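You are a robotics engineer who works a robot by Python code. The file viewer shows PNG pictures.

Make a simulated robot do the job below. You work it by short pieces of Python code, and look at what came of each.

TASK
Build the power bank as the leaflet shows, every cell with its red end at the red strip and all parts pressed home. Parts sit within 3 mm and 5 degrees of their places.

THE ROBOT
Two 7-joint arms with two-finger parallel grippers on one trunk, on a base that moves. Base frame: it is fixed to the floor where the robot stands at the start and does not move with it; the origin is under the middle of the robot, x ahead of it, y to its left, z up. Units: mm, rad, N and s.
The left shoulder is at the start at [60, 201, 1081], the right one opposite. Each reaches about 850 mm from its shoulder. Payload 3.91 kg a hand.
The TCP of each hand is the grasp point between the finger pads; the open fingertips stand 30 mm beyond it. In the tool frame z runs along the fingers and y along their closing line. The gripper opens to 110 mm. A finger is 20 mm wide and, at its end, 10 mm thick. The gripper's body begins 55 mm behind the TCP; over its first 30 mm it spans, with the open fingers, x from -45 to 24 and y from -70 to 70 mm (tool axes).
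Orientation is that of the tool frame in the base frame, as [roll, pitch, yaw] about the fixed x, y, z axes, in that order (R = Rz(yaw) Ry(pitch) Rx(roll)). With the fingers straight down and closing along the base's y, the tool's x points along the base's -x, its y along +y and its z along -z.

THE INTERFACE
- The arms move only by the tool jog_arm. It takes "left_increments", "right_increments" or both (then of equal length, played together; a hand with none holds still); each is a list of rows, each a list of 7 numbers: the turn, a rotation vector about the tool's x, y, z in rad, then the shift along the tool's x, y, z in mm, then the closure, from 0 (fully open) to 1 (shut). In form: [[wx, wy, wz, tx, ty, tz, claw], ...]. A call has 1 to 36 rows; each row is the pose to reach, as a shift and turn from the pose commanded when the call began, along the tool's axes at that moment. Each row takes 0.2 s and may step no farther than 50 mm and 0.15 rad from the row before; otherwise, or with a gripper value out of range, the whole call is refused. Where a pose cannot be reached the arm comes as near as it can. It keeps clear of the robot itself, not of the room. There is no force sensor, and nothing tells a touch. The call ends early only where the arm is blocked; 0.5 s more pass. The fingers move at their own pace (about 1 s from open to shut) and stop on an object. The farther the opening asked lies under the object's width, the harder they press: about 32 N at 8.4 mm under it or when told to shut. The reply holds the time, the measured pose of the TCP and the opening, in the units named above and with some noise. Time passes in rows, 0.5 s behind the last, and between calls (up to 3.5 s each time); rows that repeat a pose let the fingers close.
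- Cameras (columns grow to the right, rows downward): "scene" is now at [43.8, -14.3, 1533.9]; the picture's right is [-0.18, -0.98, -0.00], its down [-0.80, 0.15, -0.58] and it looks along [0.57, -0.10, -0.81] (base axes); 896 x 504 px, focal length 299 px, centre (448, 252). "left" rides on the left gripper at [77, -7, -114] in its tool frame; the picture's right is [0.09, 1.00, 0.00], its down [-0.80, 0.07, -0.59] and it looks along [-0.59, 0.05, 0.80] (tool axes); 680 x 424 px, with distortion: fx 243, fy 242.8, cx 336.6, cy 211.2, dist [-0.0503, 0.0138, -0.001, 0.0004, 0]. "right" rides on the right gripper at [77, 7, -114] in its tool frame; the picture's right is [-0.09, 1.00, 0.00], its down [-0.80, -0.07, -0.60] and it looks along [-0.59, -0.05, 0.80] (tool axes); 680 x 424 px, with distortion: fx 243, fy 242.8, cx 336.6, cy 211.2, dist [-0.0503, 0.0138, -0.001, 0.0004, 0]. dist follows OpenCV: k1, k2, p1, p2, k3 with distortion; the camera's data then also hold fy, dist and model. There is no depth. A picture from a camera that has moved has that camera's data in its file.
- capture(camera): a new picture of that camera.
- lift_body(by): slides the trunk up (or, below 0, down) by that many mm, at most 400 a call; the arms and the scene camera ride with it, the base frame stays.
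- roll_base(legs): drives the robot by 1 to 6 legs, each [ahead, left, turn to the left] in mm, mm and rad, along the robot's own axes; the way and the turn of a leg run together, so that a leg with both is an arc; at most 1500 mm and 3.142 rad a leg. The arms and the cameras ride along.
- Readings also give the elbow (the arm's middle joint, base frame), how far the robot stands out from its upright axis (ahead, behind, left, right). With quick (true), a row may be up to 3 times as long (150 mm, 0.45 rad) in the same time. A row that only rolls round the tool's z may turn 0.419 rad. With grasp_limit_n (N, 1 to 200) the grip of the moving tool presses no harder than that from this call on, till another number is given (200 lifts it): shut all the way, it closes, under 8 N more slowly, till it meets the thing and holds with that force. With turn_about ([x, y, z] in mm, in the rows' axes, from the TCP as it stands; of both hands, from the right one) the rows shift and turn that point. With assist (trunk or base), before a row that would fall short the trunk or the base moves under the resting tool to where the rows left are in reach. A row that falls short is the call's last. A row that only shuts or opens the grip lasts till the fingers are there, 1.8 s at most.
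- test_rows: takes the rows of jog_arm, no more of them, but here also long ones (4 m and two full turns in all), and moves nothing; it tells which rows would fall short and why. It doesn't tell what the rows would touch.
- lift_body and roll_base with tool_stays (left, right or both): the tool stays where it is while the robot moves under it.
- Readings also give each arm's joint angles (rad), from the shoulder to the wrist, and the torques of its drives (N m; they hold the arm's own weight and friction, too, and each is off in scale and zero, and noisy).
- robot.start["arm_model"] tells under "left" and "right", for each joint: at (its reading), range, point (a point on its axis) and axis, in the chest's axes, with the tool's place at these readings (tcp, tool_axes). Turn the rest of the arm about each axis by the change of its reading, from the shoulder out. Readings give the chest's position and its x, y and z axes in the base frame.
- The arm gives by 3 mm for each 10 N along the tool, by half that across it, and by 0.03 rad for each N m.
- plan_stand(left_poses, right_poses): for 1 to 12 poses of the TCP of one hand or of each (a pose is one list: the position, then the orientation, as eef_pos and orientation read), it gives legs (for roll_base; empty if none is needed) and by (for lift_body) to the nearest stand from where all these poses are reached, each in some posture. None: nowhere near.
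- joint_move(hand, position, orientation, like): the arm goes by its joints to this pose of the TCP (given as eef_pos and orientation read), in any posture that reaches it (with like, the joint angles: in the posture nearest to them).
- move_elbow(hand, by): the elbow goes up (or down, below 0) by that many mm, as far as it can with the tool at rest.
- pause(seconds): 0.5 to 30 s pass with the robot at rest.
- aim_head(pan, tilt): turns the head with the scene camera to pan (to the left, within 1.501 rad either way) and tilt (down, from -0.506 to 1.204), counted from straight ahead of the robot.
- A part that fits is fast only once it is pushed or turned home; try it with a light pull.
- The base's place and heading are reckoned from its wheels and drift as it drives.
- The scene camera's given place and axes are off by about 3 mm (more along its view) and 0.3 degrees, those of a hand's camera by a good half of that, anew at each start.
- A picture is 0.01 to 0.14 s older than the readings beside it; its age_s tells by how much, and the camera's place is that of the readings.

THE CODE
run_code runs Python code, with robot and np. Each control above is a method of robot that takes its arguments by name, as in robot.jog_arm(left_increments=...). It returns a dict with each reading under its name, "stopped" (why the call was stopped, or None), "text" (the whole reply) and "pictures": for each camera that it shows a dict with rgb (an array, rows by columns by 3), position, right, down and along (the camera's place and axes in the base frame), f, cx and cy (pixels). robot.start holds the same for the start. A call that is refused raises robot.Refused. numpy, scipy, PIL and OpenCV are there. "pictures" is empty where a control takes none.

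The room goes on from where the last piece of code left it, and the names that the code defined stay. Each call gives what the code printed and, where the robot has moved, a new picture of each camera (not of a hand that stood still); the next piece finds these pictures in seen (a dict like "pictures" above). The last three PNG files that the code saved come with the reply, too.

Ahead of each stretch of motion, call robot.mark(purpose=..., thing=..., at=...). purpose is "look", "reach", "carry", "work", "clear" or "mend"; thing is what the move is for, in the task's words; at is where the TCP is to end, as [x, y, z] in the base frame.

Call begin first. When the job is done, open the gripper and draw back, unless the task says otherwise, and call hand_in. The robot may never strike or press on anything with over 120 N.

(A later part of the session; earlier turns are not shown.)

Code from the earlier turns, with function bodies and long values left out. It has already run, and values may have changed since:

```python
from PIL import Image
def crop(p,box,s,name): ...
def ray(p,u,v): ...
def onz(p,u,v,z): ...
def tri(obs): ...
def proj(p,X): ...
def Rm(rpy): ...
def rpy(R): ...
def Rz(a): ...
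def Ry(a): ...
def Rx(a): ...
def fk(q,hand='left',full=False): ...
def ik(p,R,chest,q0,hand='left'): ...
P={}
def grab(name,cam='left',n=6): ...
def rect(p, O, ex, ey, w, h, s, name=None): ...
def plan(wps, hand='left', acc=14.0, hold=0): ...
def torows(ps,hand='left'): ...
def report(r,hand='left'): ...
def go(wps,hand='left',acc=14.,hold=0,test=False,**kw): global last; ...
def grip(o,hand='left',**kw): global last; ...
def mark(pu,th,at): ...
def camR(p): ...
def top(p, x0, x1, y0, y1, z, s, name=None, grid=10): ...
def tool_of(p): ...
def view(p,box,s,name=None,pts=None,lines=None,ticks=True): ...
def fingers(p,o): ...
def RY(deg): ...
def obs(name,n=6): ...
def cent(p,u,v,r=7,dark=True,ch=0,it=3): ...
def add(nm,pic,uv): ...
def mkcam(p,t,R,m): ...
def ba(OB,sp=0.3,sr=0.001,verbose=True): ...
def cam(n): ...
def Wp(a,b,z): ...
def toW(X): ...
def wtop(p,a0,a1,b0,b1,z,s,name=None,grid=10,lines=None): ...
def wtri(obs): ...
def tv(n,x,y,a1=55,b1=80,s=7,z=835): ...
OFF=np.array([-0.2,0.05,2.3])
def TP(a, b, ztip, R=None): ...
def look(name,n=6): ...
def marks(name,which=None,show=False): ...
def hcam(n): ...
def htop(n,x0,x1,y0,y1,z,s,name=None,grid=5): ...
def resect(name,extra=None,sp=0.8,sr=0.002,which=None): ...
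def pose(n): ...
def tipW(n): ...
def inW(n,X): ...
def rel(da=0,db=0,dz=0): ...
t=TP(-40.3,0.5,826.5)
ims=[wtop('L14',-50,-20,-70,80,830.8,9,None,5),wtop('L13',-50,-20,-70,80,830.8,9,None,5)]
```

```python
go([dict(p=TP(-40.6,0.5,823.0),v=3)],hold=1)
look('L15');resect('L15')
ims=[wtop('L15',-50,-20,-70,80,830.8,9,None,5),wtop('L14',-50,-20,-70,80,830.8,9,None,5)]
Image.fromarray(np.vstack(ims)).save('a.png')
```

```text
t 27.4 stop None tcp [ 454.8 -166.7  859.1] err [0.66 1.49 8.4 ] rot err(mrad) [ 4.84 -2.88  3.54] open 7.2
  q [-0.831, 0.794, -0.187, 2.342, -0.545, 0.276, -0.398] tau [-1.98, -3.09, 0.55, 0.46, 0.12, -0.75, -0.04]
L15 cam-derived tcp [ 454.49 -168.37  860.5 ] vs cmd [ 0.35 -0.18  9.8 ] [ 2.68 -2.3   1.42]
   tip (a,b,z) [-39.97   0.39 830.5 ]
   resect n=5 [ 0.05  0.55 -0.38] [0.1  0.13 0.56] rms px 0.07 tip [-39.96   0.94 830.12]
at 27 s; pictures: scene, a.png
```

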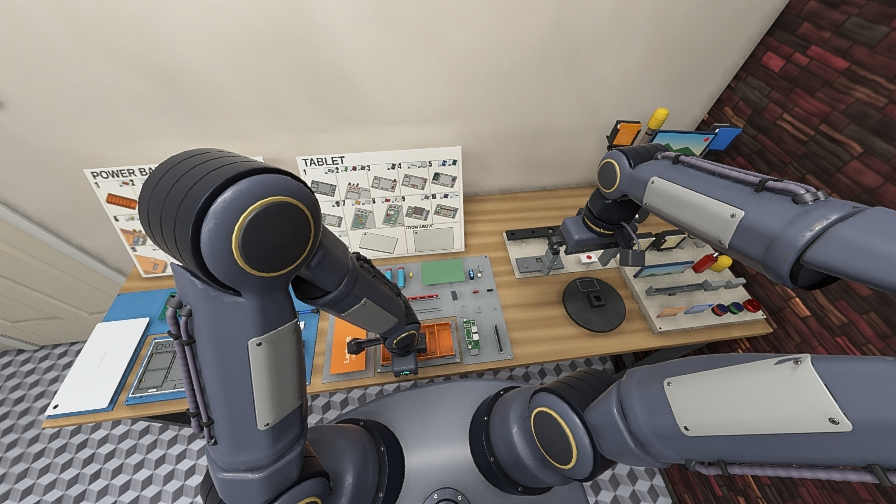

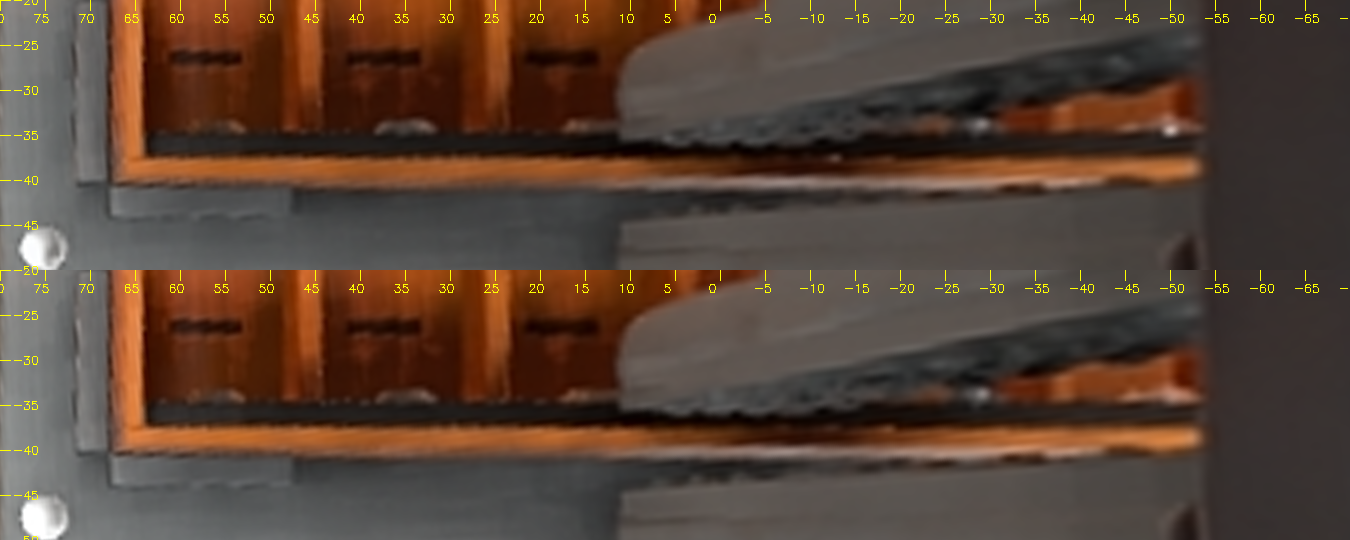

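```python
ims=[wtop(n,112,134,-95,55,820.6,9,None,5) for n in ('L5','L6','L9','L13')]
Image.fromarray(np.vstack(ims)).save('a.png')
t=TP(124.0,-17.8,817.3)
mark('reach','red strip',t)
go([dict(p=TP(-40.4,0.5,850),v=16,b=10),dict(p=TP(124,-17.8,846),o=12,b=14),dict(p=t,v=12)])
look('L16');resect('L16')
ims=[wtop('L16',112,134,-95,55,820.6,9,None,5),np.rot90(htop('L16',-70,80,-11,11,26.5,9))]
Image.fromarray(np.vstack(ims)).save('b.png')
```

```text
t 30.3 stop None tcp [ 617.4 -194.3  845.1] err [0.03 1.92 0.1 ] rot err(mrad) [5.08 1.3  1.55] open 12.2
  q [-0.496, 0.958, -0.066, 1.794, -0.473, 0.606, -0.752] tau [-4.12, -12.01, 1.51, -2.68, -0.01, 0.03, -0.07]
L16 cam-derived tcp [ 617.26 -194.81  846.04] vs cmd [-0.11  1.41  1.04] [5.81 5.82 2.59]
   tip (a,b,z) [123.82 -16.28 816.04]
   resect n=6 [-0.54 -0.28 -1.15] [-0.53 -0.52 -0.88] rms px 0.15 tip [123.32 -16.6  814.89]
at 30 s; pictures: scene, left, a.png, b.png
```

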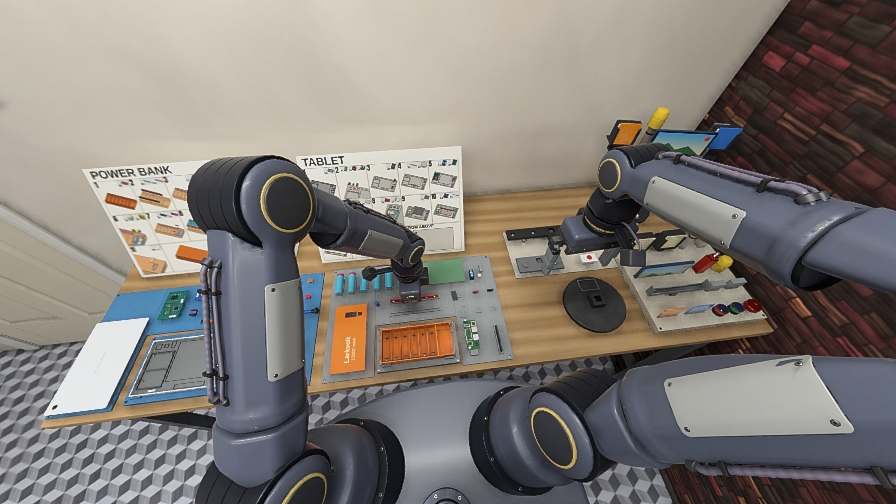

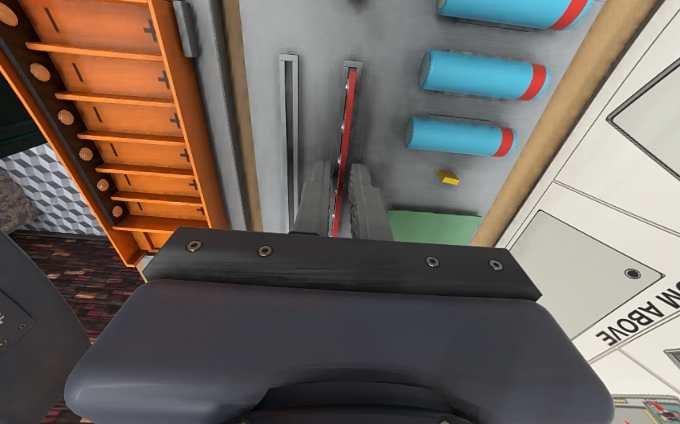

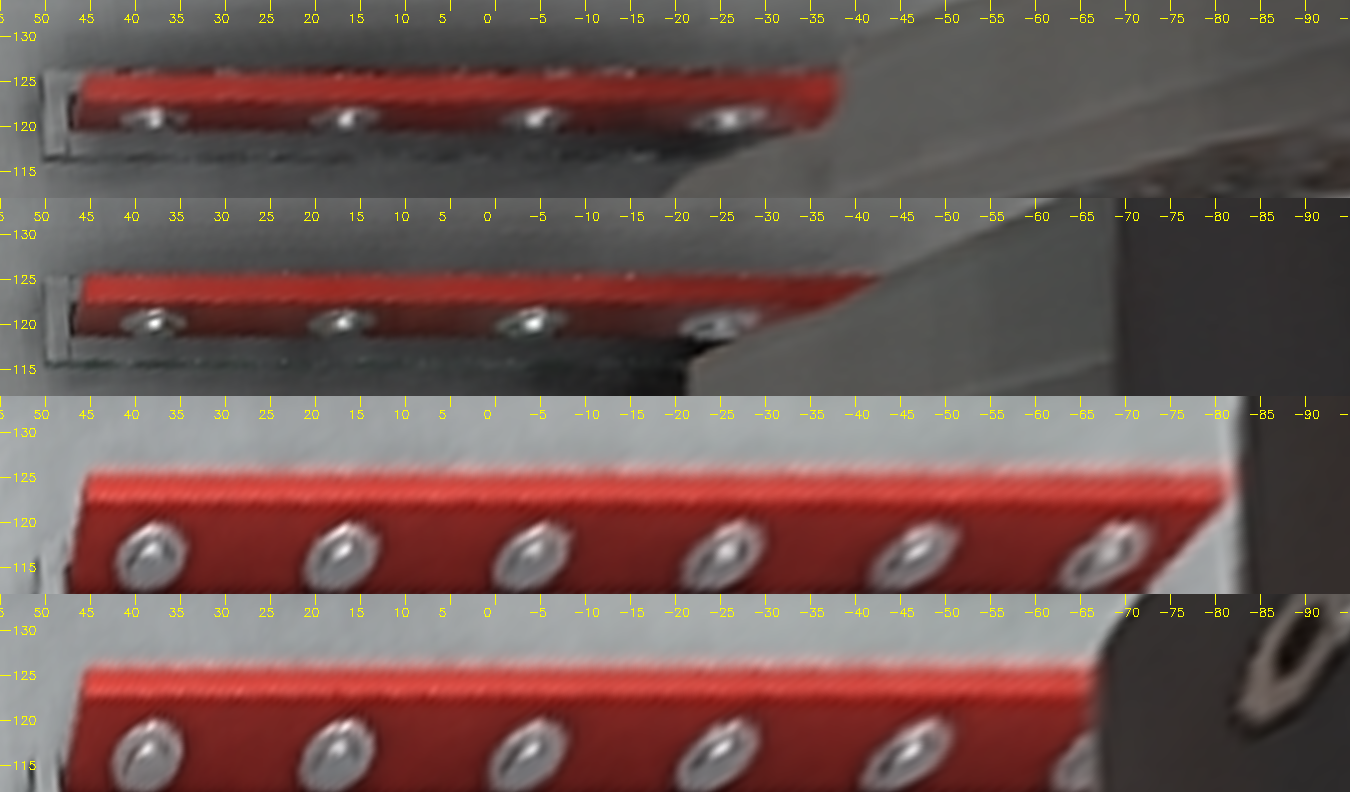

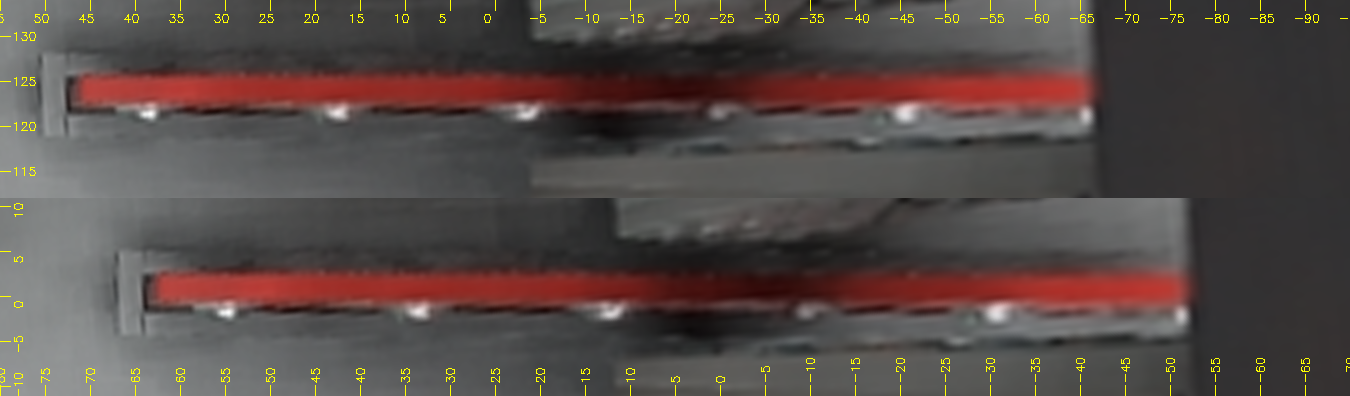

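```python
go([dict(p=rel(0.6,-1.0,2.0),v=3)])
look('L17');resect('L17')
```

```text
t 30.9 stop None tcp [ 616.3 -196.6  846.9] err [-1.61  0.65 -0.1 ] rot err(mrad) [5.2  3.29 1.55] open 12.2
  q [-0.499, 0.955, -0.065, 1.794, -0.471, 0.611, -0.749] tau [-4.23, -12.46, 1.53, -2.64, 0.02, 0.1, -0.04]
L17 cam-derived tcp [ 616.77 -197.33  847.28] vs cmd [-1.14 -0.08  0.28] [ 6.54  6.56 -0.05]
   tip (a,b,z) [123.46 -18.8  817.28]
   resect n=6 [-0.62  0.31 -0.53] [ 0.28 -0.33 -0.65] rms px 0.16 tip [122.83 -18.52 816.76]
at 31 s; pictures: scene
```

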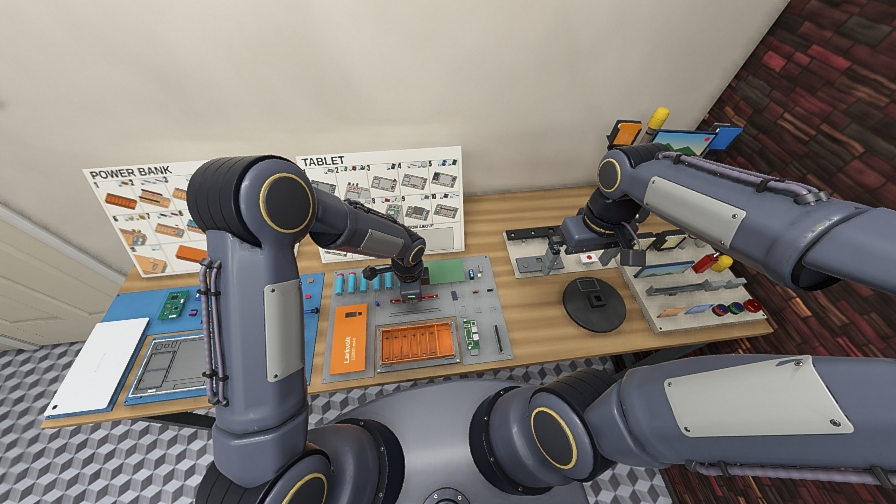

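```python
def setoff(n):
    global OFF
    OFF=pose(n)[0]+30*pose(n)[1][:,2]-(P[n]['cmd'][0]+30*P[n]['cmd'][1][:,2]);print('   OFF',OFF)
grip(0.5,grasp_limit_n=15)
OFF=np.array([-0.8,0.3,0.3])
t=TP(33.8,-2.0,849.5)
mark('carry','red strip',t)
go([dict(p=rel(0,0,12),v=10,b=3),dict(p=TP(123,-18,858),v=24,b=12),dict(p=TP(33.8,-2,858),b=6,v=40),dict(p=t,v=8)])
look('L18');resect('L18');setoff('L18')
ims=[wtop('L18',20,50,-10,80,834.6,15,None,5),np.rot90(htop('L18',-10,80,-15,15,26.3,15))]
Image.fromarray(np.vstack(ims)).save('a.png')
```

```text
t 31.9 stop None tcp [ 616.8 -194.8  846.2] err [-1.11  2.45 -0.8 ] rot err(mrad) [1.32 5.53 2.55] open 2.7
  q [-0.496, 0.951, -0.063, 1.798, -0.473, 0.607, -0.752] tau [-4.25, -11.76, 1.43, -2.67, 0.01, -0.01, -0.05]
t 34.1 stop None tcp [ 528.9 -172.5  882.1] err [0.04 2.85 2.9 ] rot err(mrad) [3.32 5.41 2.55] open 2.7
  q [-0.618, 0.747, -0.086, 2.122, -0.499, 0.518, -0.611] tau [-3.46, -9.32, 0.92, -2.16, 0.0, 0.02, -0.03]
L18 cam-derived tcp [ 530.58 -173.95  882.37] vs cmd [1.71 1.39 3.17] [5.46 2.56 0.65]
   tip (a,b,z) [ 36.16  -0.6  852.37]
   resect n=9 [-1.11 -0.11 -0.18] [0.14 0.15 0.36] rms px 0.06 tip [ 35.05  -0.78 852.19]
   OFF [0.53 1.45 2.99]
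at 34 s; pictures: scene, left, a.png
```

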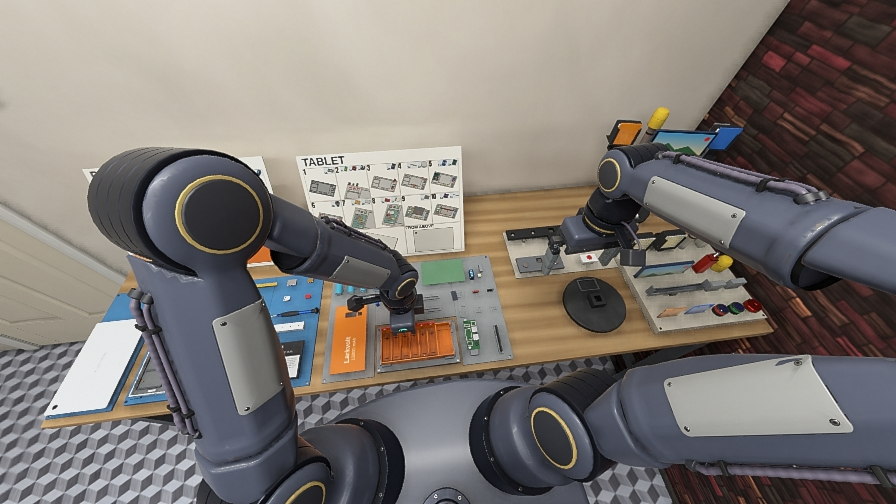

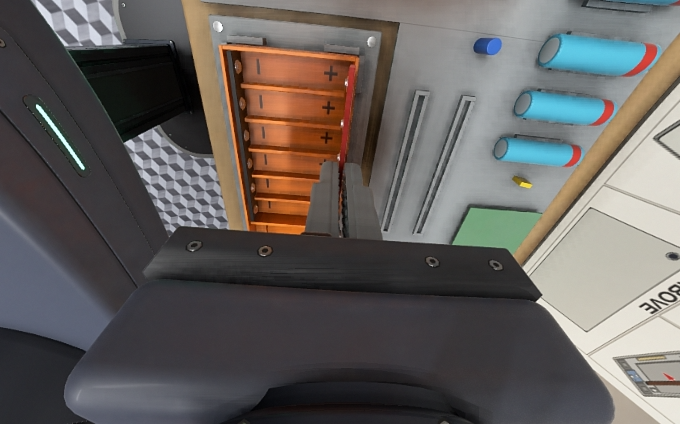

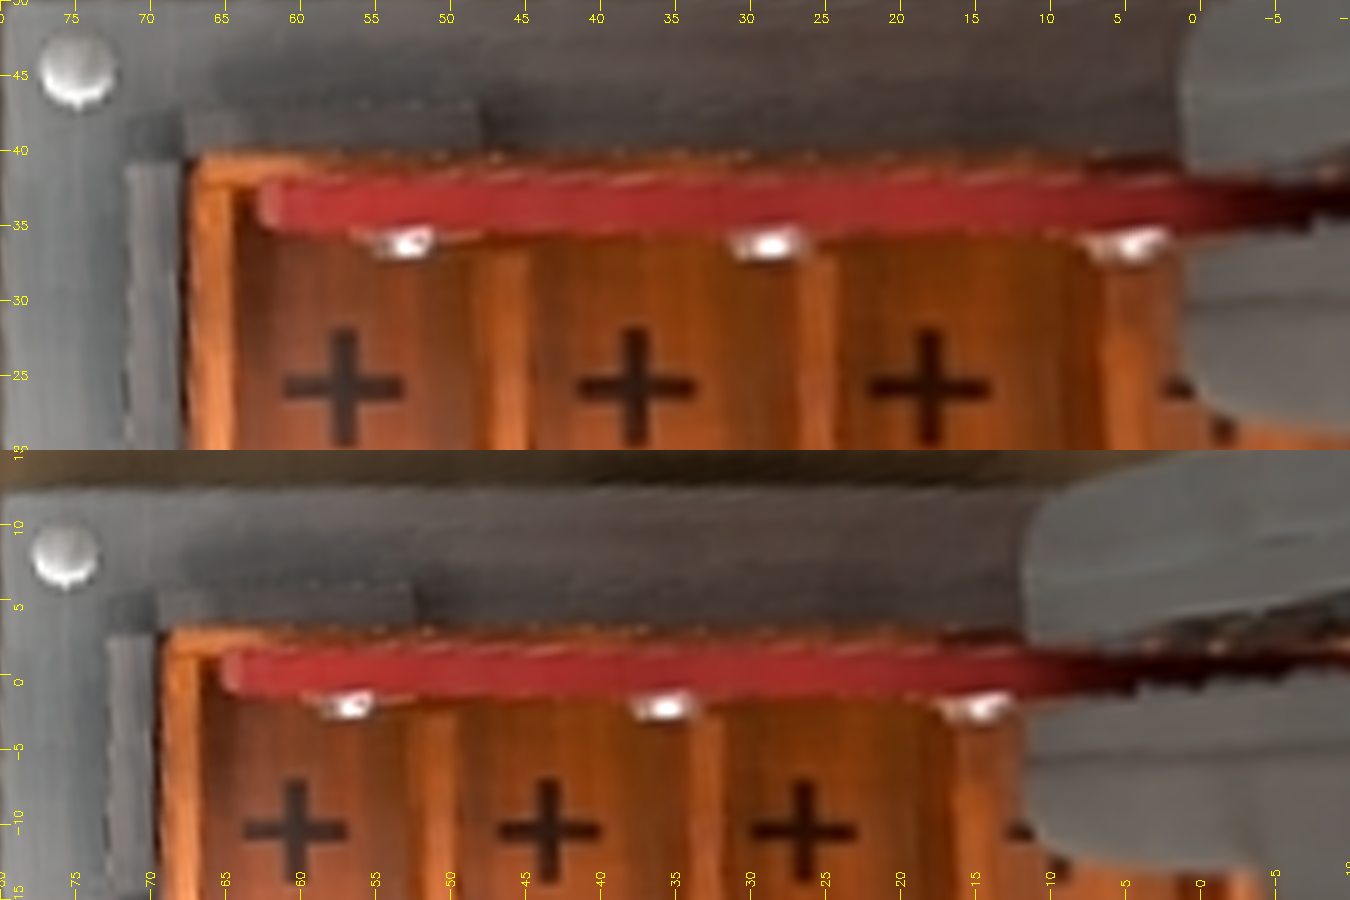

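```python
go([dict(p=rel(-1.4,0,-2),v=3,b=1),dict(p=rel(-1.4,0,-7),v=4)])
look('L19');resect('L19')
ims=[wtop('L19',20,50,-10,80,834.6,15,None,5),np.rot90(htop('L19',-10,80,-15,15,26.3,15))]
Image.fromarray(np.vstack(ims)).save('a.png')
print(inW('L19',[(64.2,2.7,42.3),(-63.3,2.7,42.3)]))
```

```text
t 35.2 stop None tcp [ 526.5 -175.7  875.8] err [-0.97 -0.44  3.6 ] rot err(mrad) [1.32 5.53 2.55] open 2.7
  q [-0.625, 0.768, -0.094, 2.128, -0.506, 0.492, -0.597] tau [-2.81, -8.98, 0.77, -1.52, -0.1, -0.09, -0.09]
L19 cam-derived tcp [ 527.03 -175.27  876.42] vs cmd [-0.44 -0.01  4.22] [3.54 3.84 0.58]
   tip (a,b,z) [ 32.66  -2.19 846.42]
   resect n=9 [ 0.25 -0.13 -0.73] [ 0.38 -0.38  0.38] rms px 0.07 tip [ 32.93  -2.3  845.69]
[[ 35.52  61.95 833.62]
 [ 35.64 -65.55 833.15]]
at 35 s; pictures: scene, left, a.png
```

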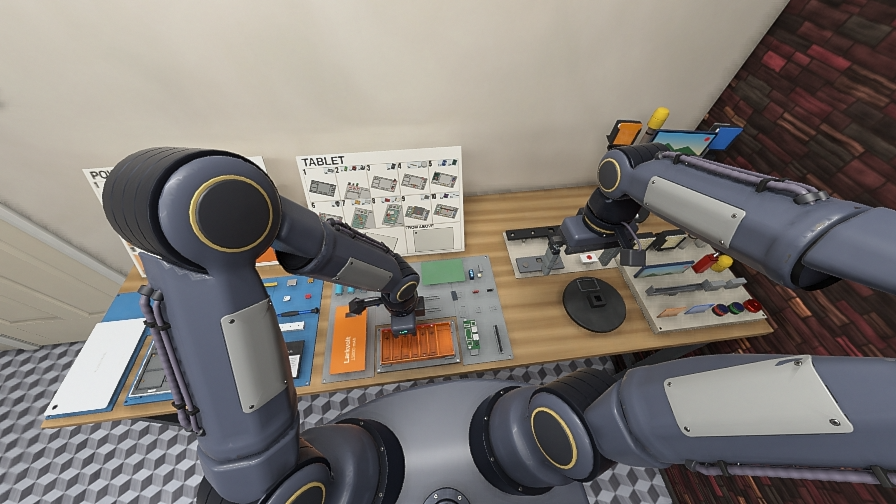

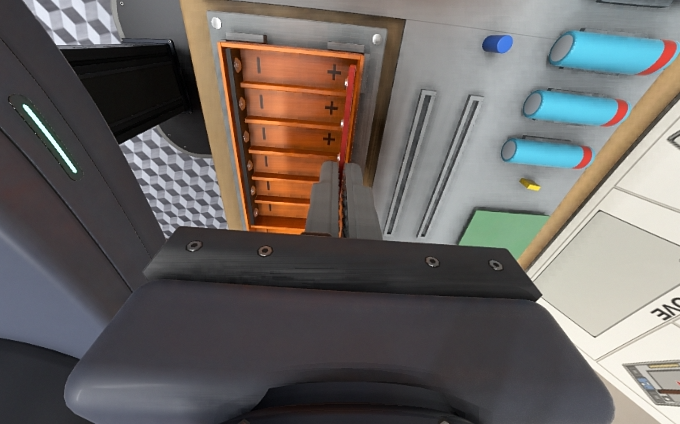

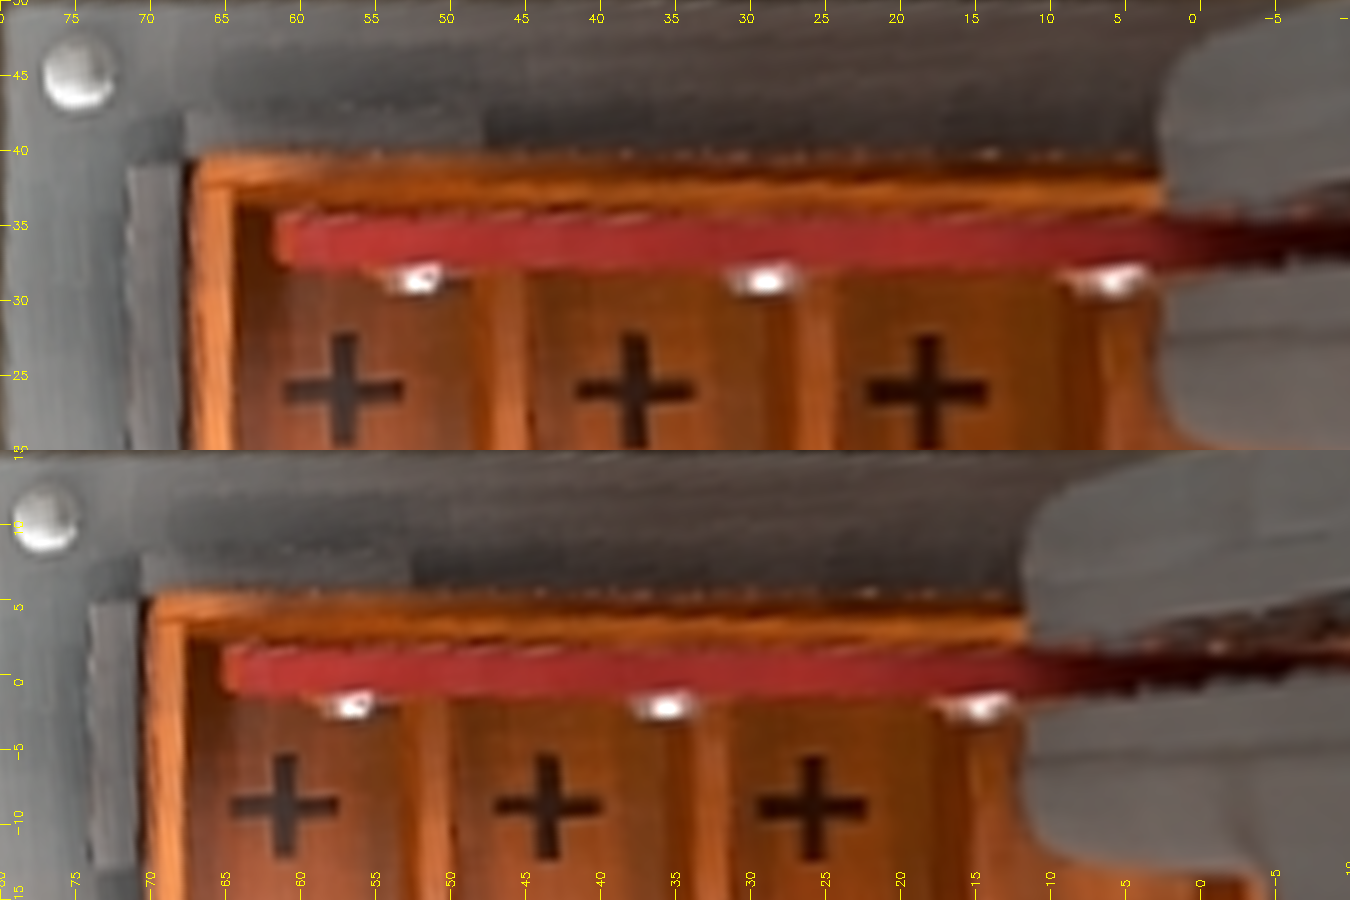

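```python
go([dict(p=rel(2.0,1.7,-0.8),v=3,b=0.5),dict(p=rel(2.3,1.6,-10.6),v=4)])
look('L20');resect('L20')
ims=[wtop('L20',20,50,-10,80,834.6,15,None,5),np.rot90(htop('L20',-10,80,-15,15,26.3,15))]
Image.fromarray(np.vstack(ims)).save('a.png')
print(inW('L20',[(64.2,2.7,42.3),(-63.3,2.7,42.3)]))
```

```text
t 36.3 stop None tcp [ 528.1 -172.5  864.3] err [-1.76  1.3   2.7 ] rot err(mrad) [1.21 3.53 2.55] open 2.7
  q [-0.621, 0.801, -0.11, 2.126, -0.522, 0.456, -0.59] tau [-2.8, -7.48, 0.22, -1.29, -0.12, -0.05, -0.07]
L20 cam-derived tcp [ 527.42 -172.46  866.11] vs cmd [-2.44  1.35  4.51] [3.68 2.73 1.4 ]
   tip (a,b,z) [ 32.91   0.65 836.11]
   resect n=9 [ 1.22 -1.24 -1.47] [ 0.63 -0.75  0.01] rms px 0.15 tip [ 34.22  -0.49 834.64]
[[ 36.8   63.76 822.61]
 [ 36.98 -63.74 822.07]]
at 36 s; pictures: scene, left, a.png
```

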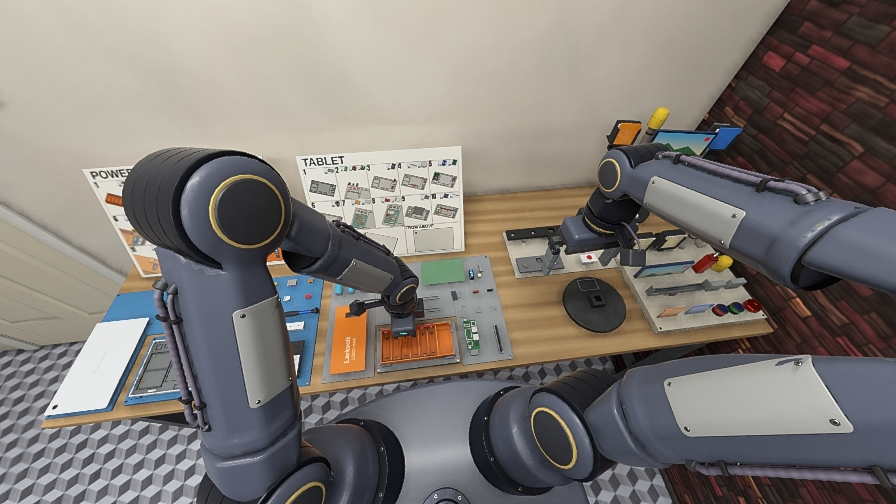

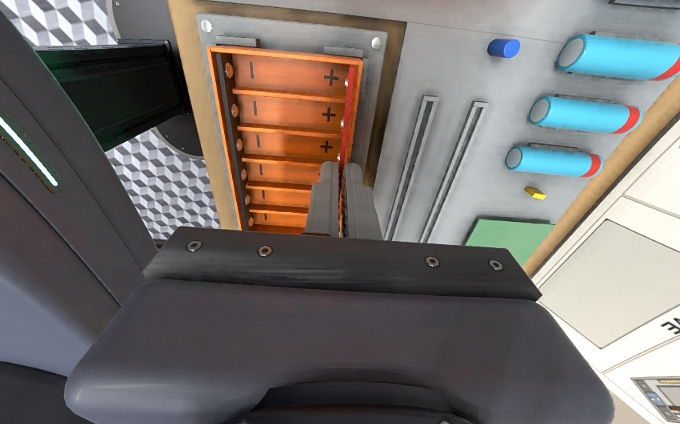

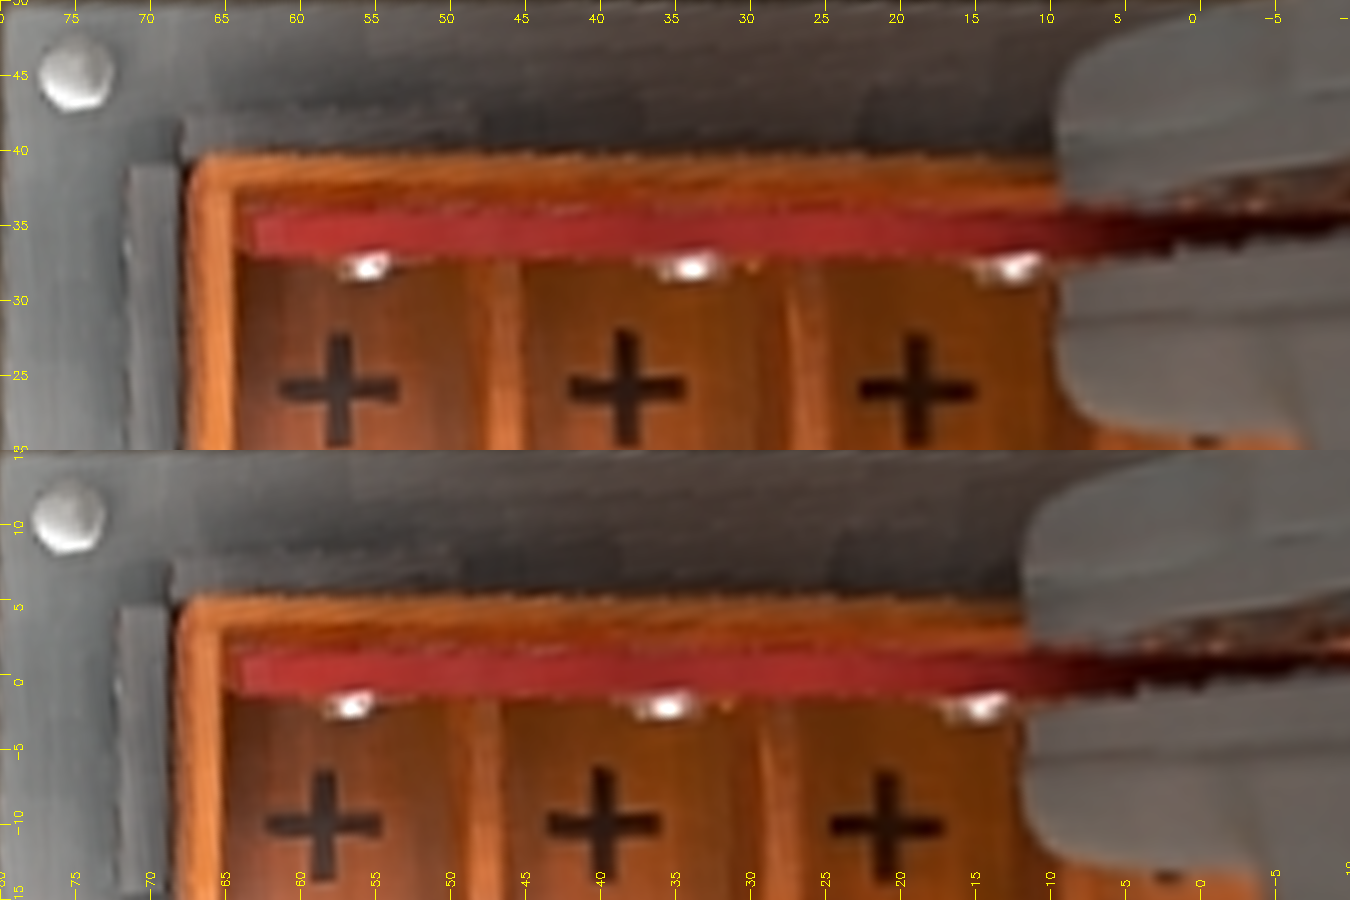

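```python
go([dict(p=rel(1.3,0,0.1),v=3)])
look('L21');resect('L21')
ims=[wtop('L21',20,50,-10,80,834.6,15,None,5),np.rot90(htop('L21',-10,80,-15,15,26.3,15))]
Image.fromarray(np.vstack(ims)).save('a.png')
print(inW('L21',[(64.2,2.7,42.3),(-63.3,2.7,42.3)]))
```

```text
t 36.8 stop None tcp [ 529.9 -172.1  864.7] err [-1.26  1.78  3.  ] rot err(mrad) [ 3.21  3.41 -1.45] open 2.7
  q [-0.616, 0.803, -0.106, 2.117, -0.52, 0.464, -0.595] tau [-2.68, -8.44, 1.17, -2.43, -0.01, -0.51, -0.05]
L21 cam-derived tcp [ 528.91 -173.47  865.28] vs cmd [-2.24  0.41  3.58] [ 5.36  4.6  -1.11]
   tip (a,b,z) [ 34.4   -0.22 835.28]
   resect n=8 [ 0.68 -0.59 -3.57] [ 0.39 -1.28 -0.25] rms px 0.36 tip [ 35.16  -0.76 831.71]
[[ 37.9   63.51 819.76]
 [ 37.73 -63.99 819.05]]
at 37 s; pictures: scene, a.png
```

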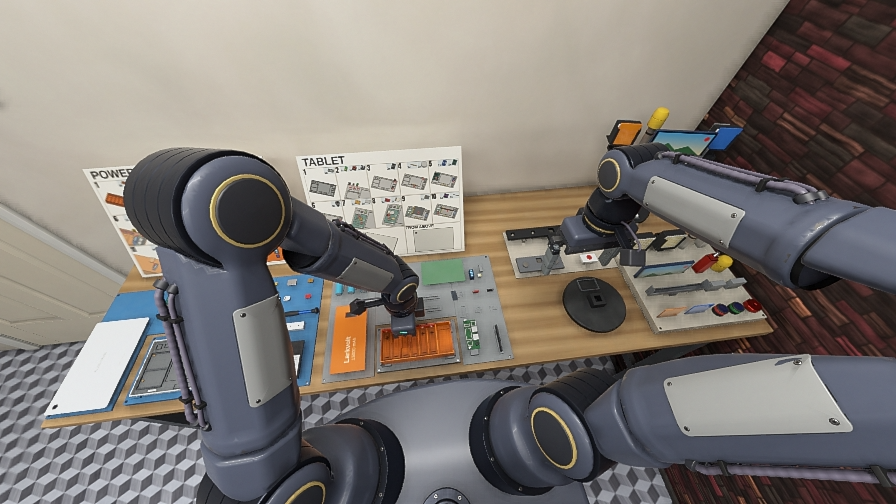

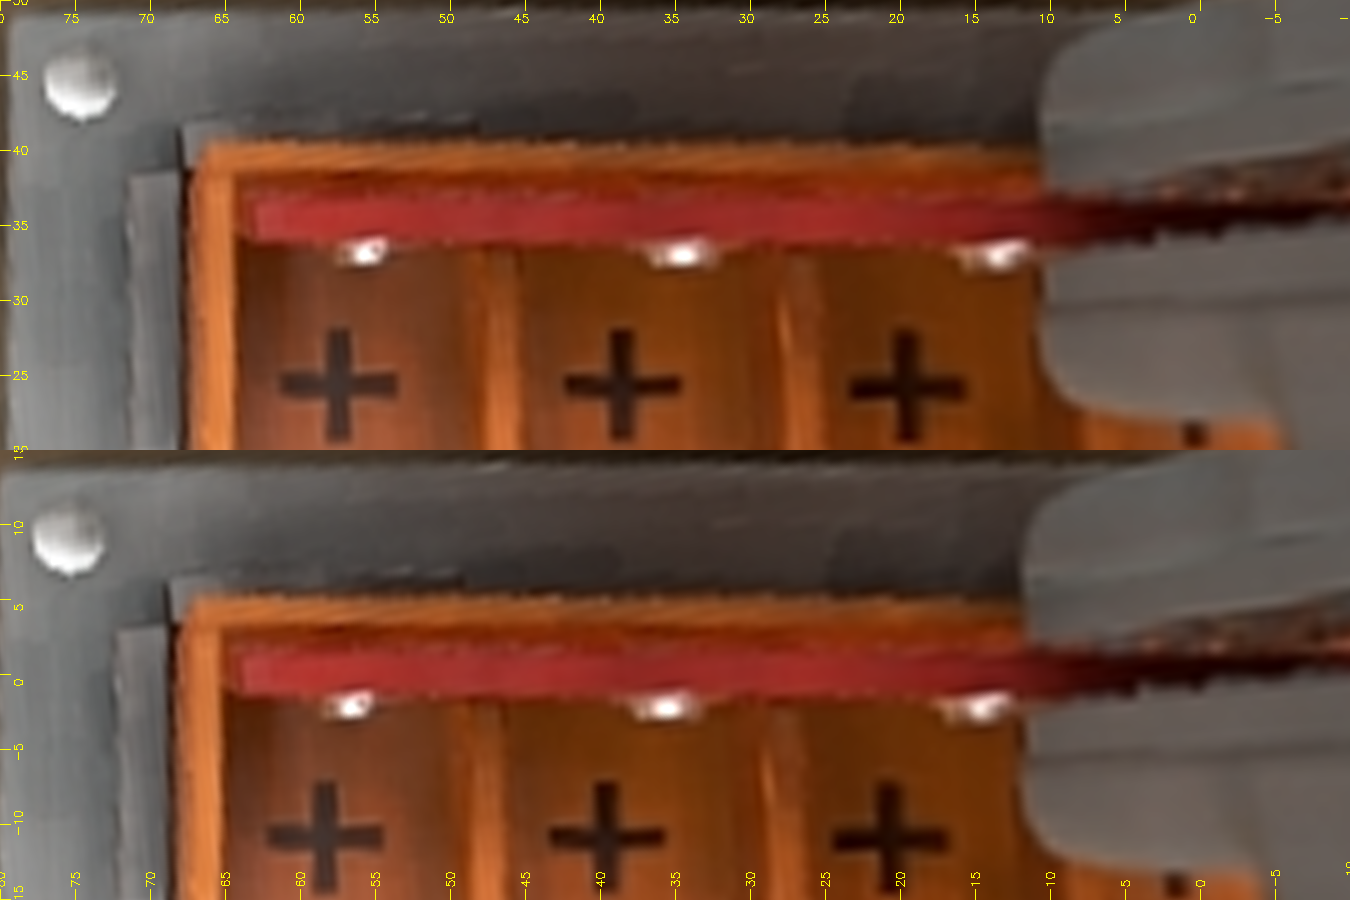

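```python
go([dict(p=rel(-1.3,0,0.4),v=3)])
grip(6.5)
look('L22');resect('L22')
ims=[wtop('L22',-50,50,-70,80,834.6,9,None,5)]
Image.fromarray(np.vstack(ims)).save('a.png')
```

```text
t 37.3 stop None tcp [ 528.9 -171.9  865.1] err [-0.96  1.9   3.  ] rot err(mrad) [4.03 0.36 3.55] open 2.5
  q [-0.62, 0.801, -0.108, 2.122, -0.52, 0.461, -0.592] tau [-3.47, -8.73, 0.8, -1.35, -0.02, -0.19, -0.03]
t 38.2 stop None tcp [ 528.5 -173.3  863.2] err [-1.36  0.5   1.1 ] rot err(mrad) [6.14 2.24 3.55] open 10.2
  q [-0.623, 0.805, -0.108, 2.122, -0.52, 0.459, -0.588] tau [-2.79, -9.43, 1.02, -1.73, 0.05, 0.07, -0.13]
L22 cam-derived tcp [ 527.9  -174.11  864.08] vs cmd [-1.96 -0.31  1.98] [4.1  3.73 1.37]
   tip (a,b,z) [ 33.46  -0.96 834.08]
   resect n=9 [ 1.05 -0.47 -0.15] [ 0.67 -0.46 -0.17] rms px 0.17 tip [ 34.55  -1.34 833.93]
at 38 s; pictures: scene, left, a.png
```

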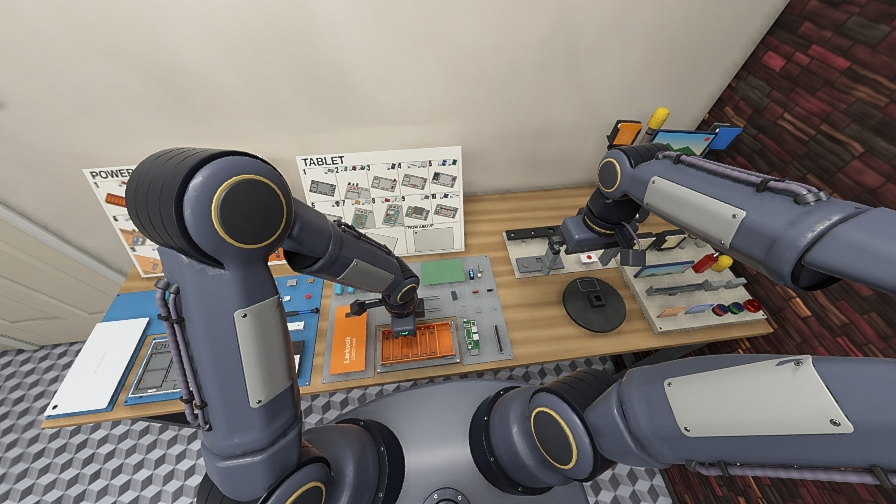

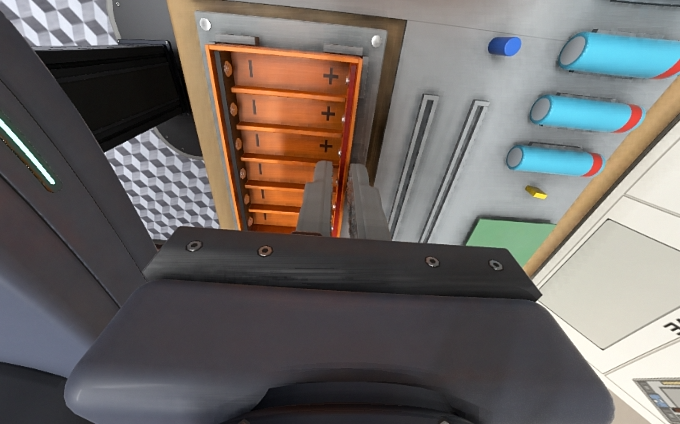

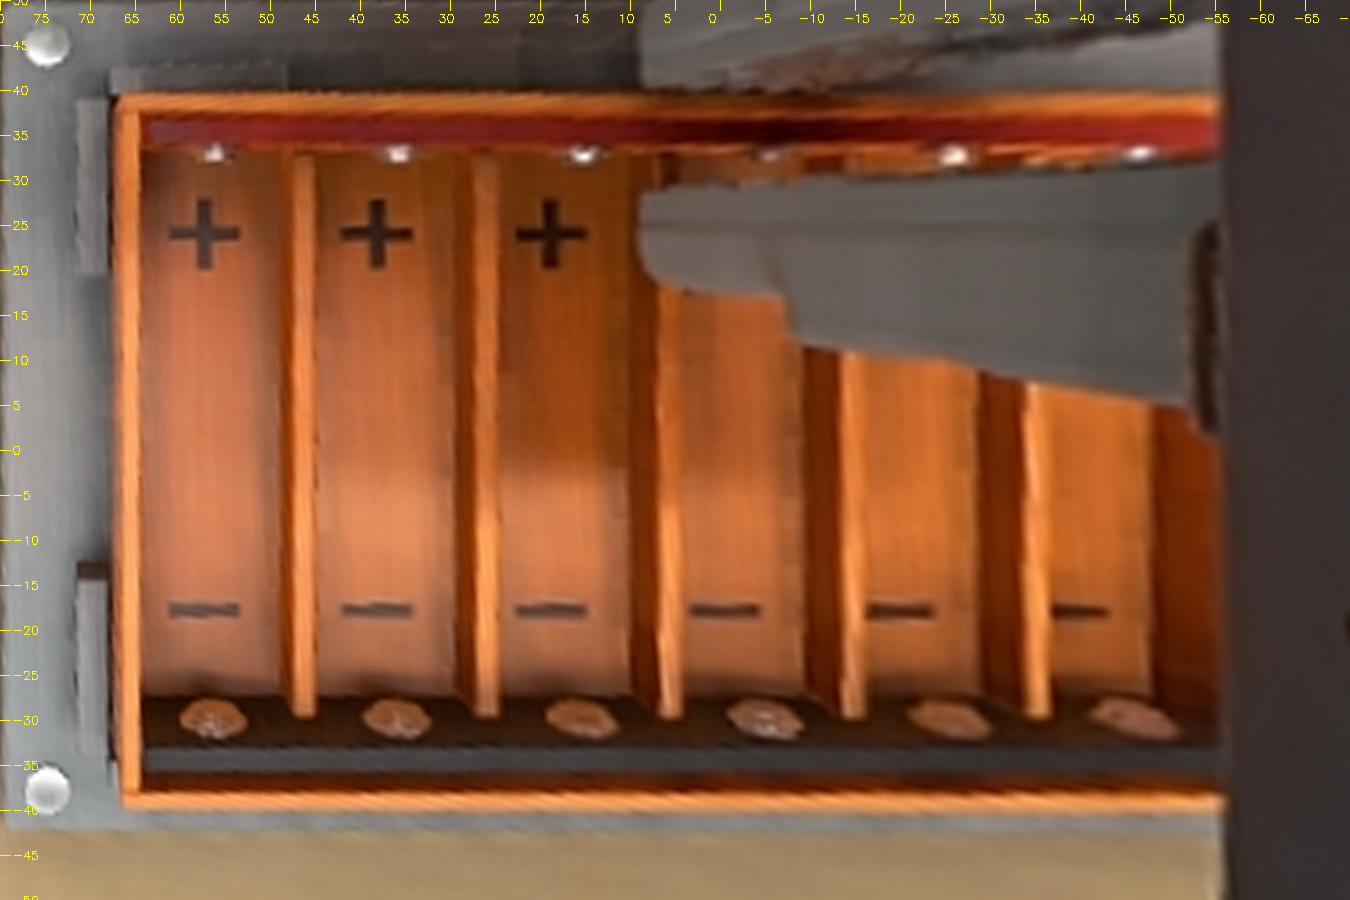

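```python
OFF=np.array([-0.8,-0.2,2.3])
t=TP(39.9,0,823.3)
mark('work','red strip',t)
go([dict(p=TP(36,0,838.5),o=7.5,v=6,b=1.5),dict(p=TP(39.9,0,838),v=6,b=1.5),dict(p=t,v=4)],hold=1)
look('L23');resect('L23')
wtop('L23',-50,50,-70,80,834.6,9,'a.png',5);
```

```text
t 39.7 stop None tcp [ 535.4 -172.4  859.4] err [0.33 0.81 8.4 ] rot err(mrad) [8.2  3.11 0.56] open 8.1
  q [-0.602, 0.824, -0.108, 2.1, -0.525, 0.463, -0.604] tau [-1.41, -3.96, 1.04, -0.32, 0.13, -0.59, -0.08]
L23 cam-derived tcp [ 535.43 -172.46  860.84] vs cmd [0.36 0.75 9.84] [7.15 4.76 0.66]
   tip (a,b,z) [ 40.84   1.22 830.84]
   resect n=9 [-0.35 -0.55 -1.  ] [ 0.63 -0.48 -1.03] rms px 0.23 tip [ 40.54   0.67 829.84]
at 40 s; pictures: scene, left, a.png
```

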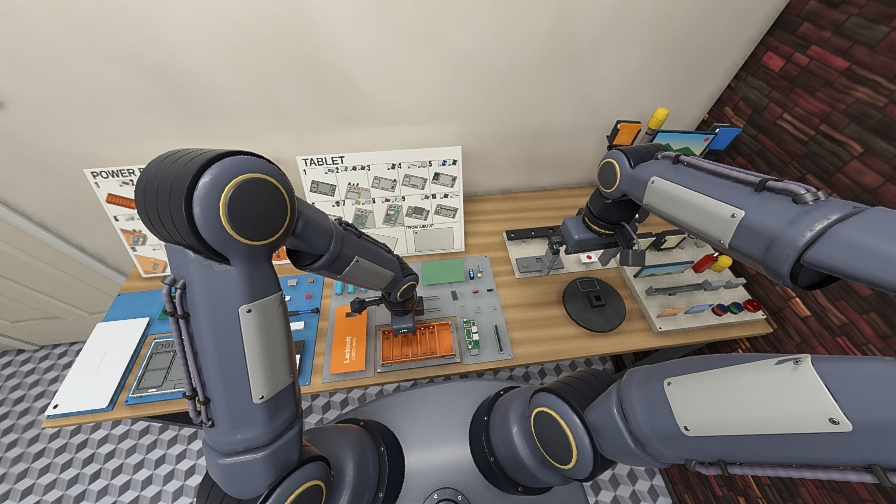

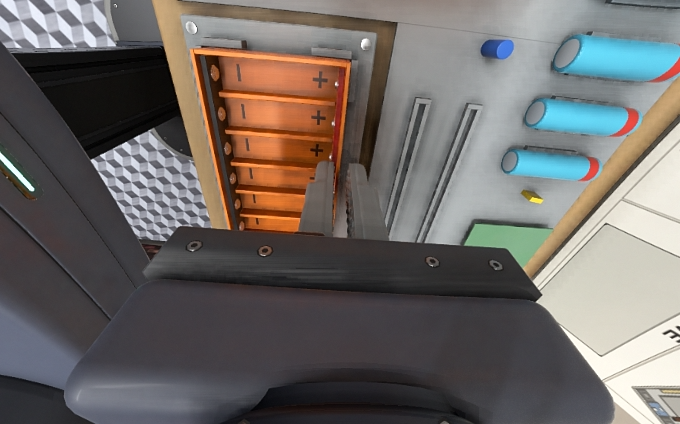

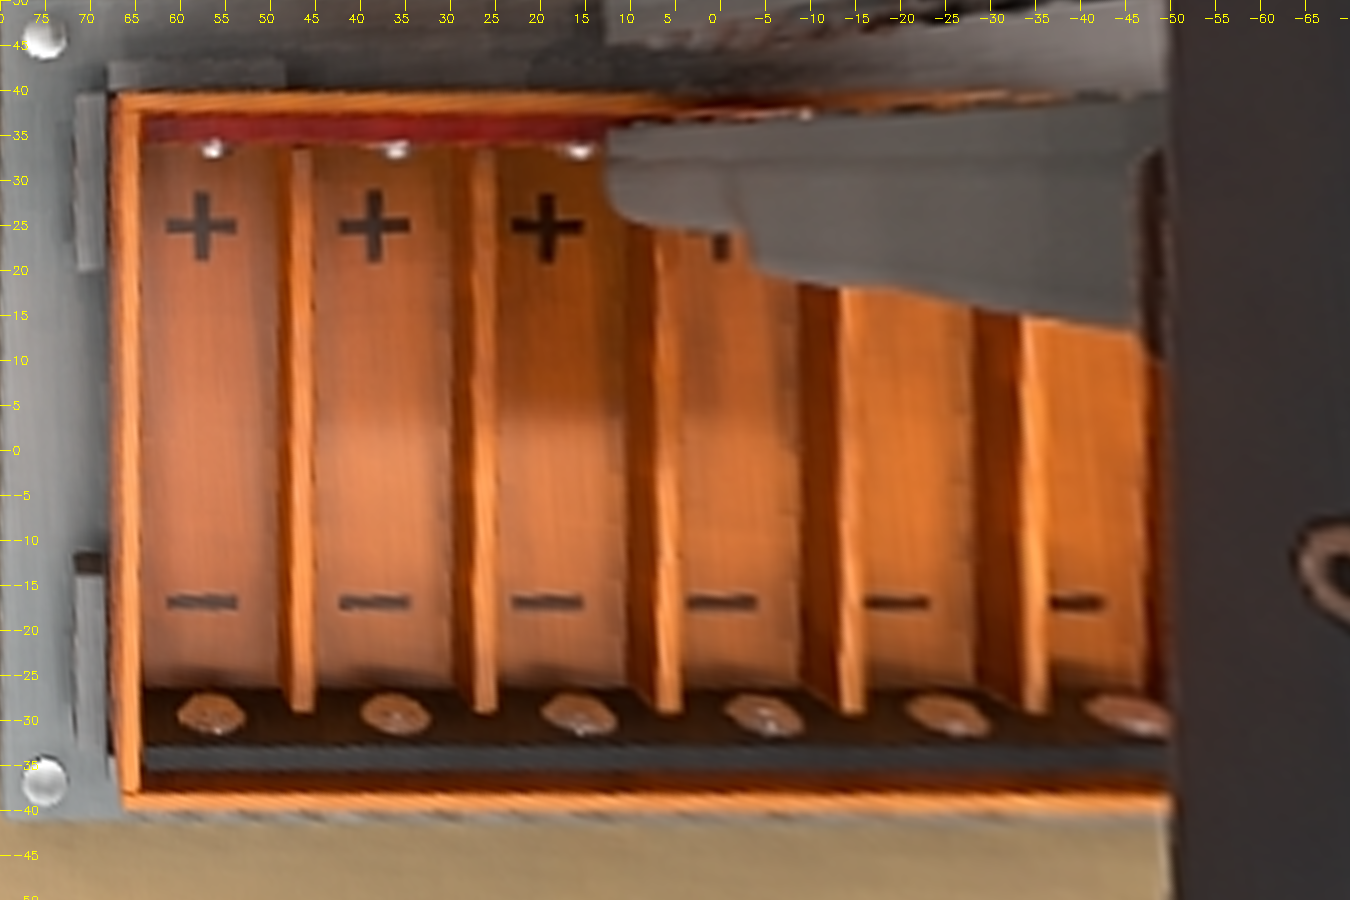

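```python
ims=[wtop(n,-50,70,-230,-110,812,5.5,None,10) for n in ('L4','R1')]
Image.fromarray(np.hstack(ims)).save('a.png')
mark('reach','circuit board',TP(10,-158,816))
go([dict(p=TP(40,0,855),v=16,b=12),dict(p=TP(10,-150,850),o=48)])
look('L24')
ims=[wtop('L24',-50,70,-230,-50,812,7.5,None,10)]
Image.fromarray(np.hstack(ims)).save('b.png')
```

```text
t 42.6 stop None tcp [ 494.1 -322.7  881.4] err [-2.23 -1.53  3.7 ] rot err(mrad) [-1.03 -0.53  0.55] open 48.2
  q [-0.892, 0.967, 0.024, 1.838, -0.391, 0.651, -0.367] tau [-2.55, -11.26, 0.85, -2.51, -0.1, -0.09, -0.07]
L24 cam-derived tcp [ 494.6  -322.71  882.59] vs cmd [-1.73 -1.54  4.89] [-1.19  0.57  1.87]
   tip (a,b,z) [   9.14 -151.43  852.59]
at 43 s; pictures: scene, left, a.png, b.png
```

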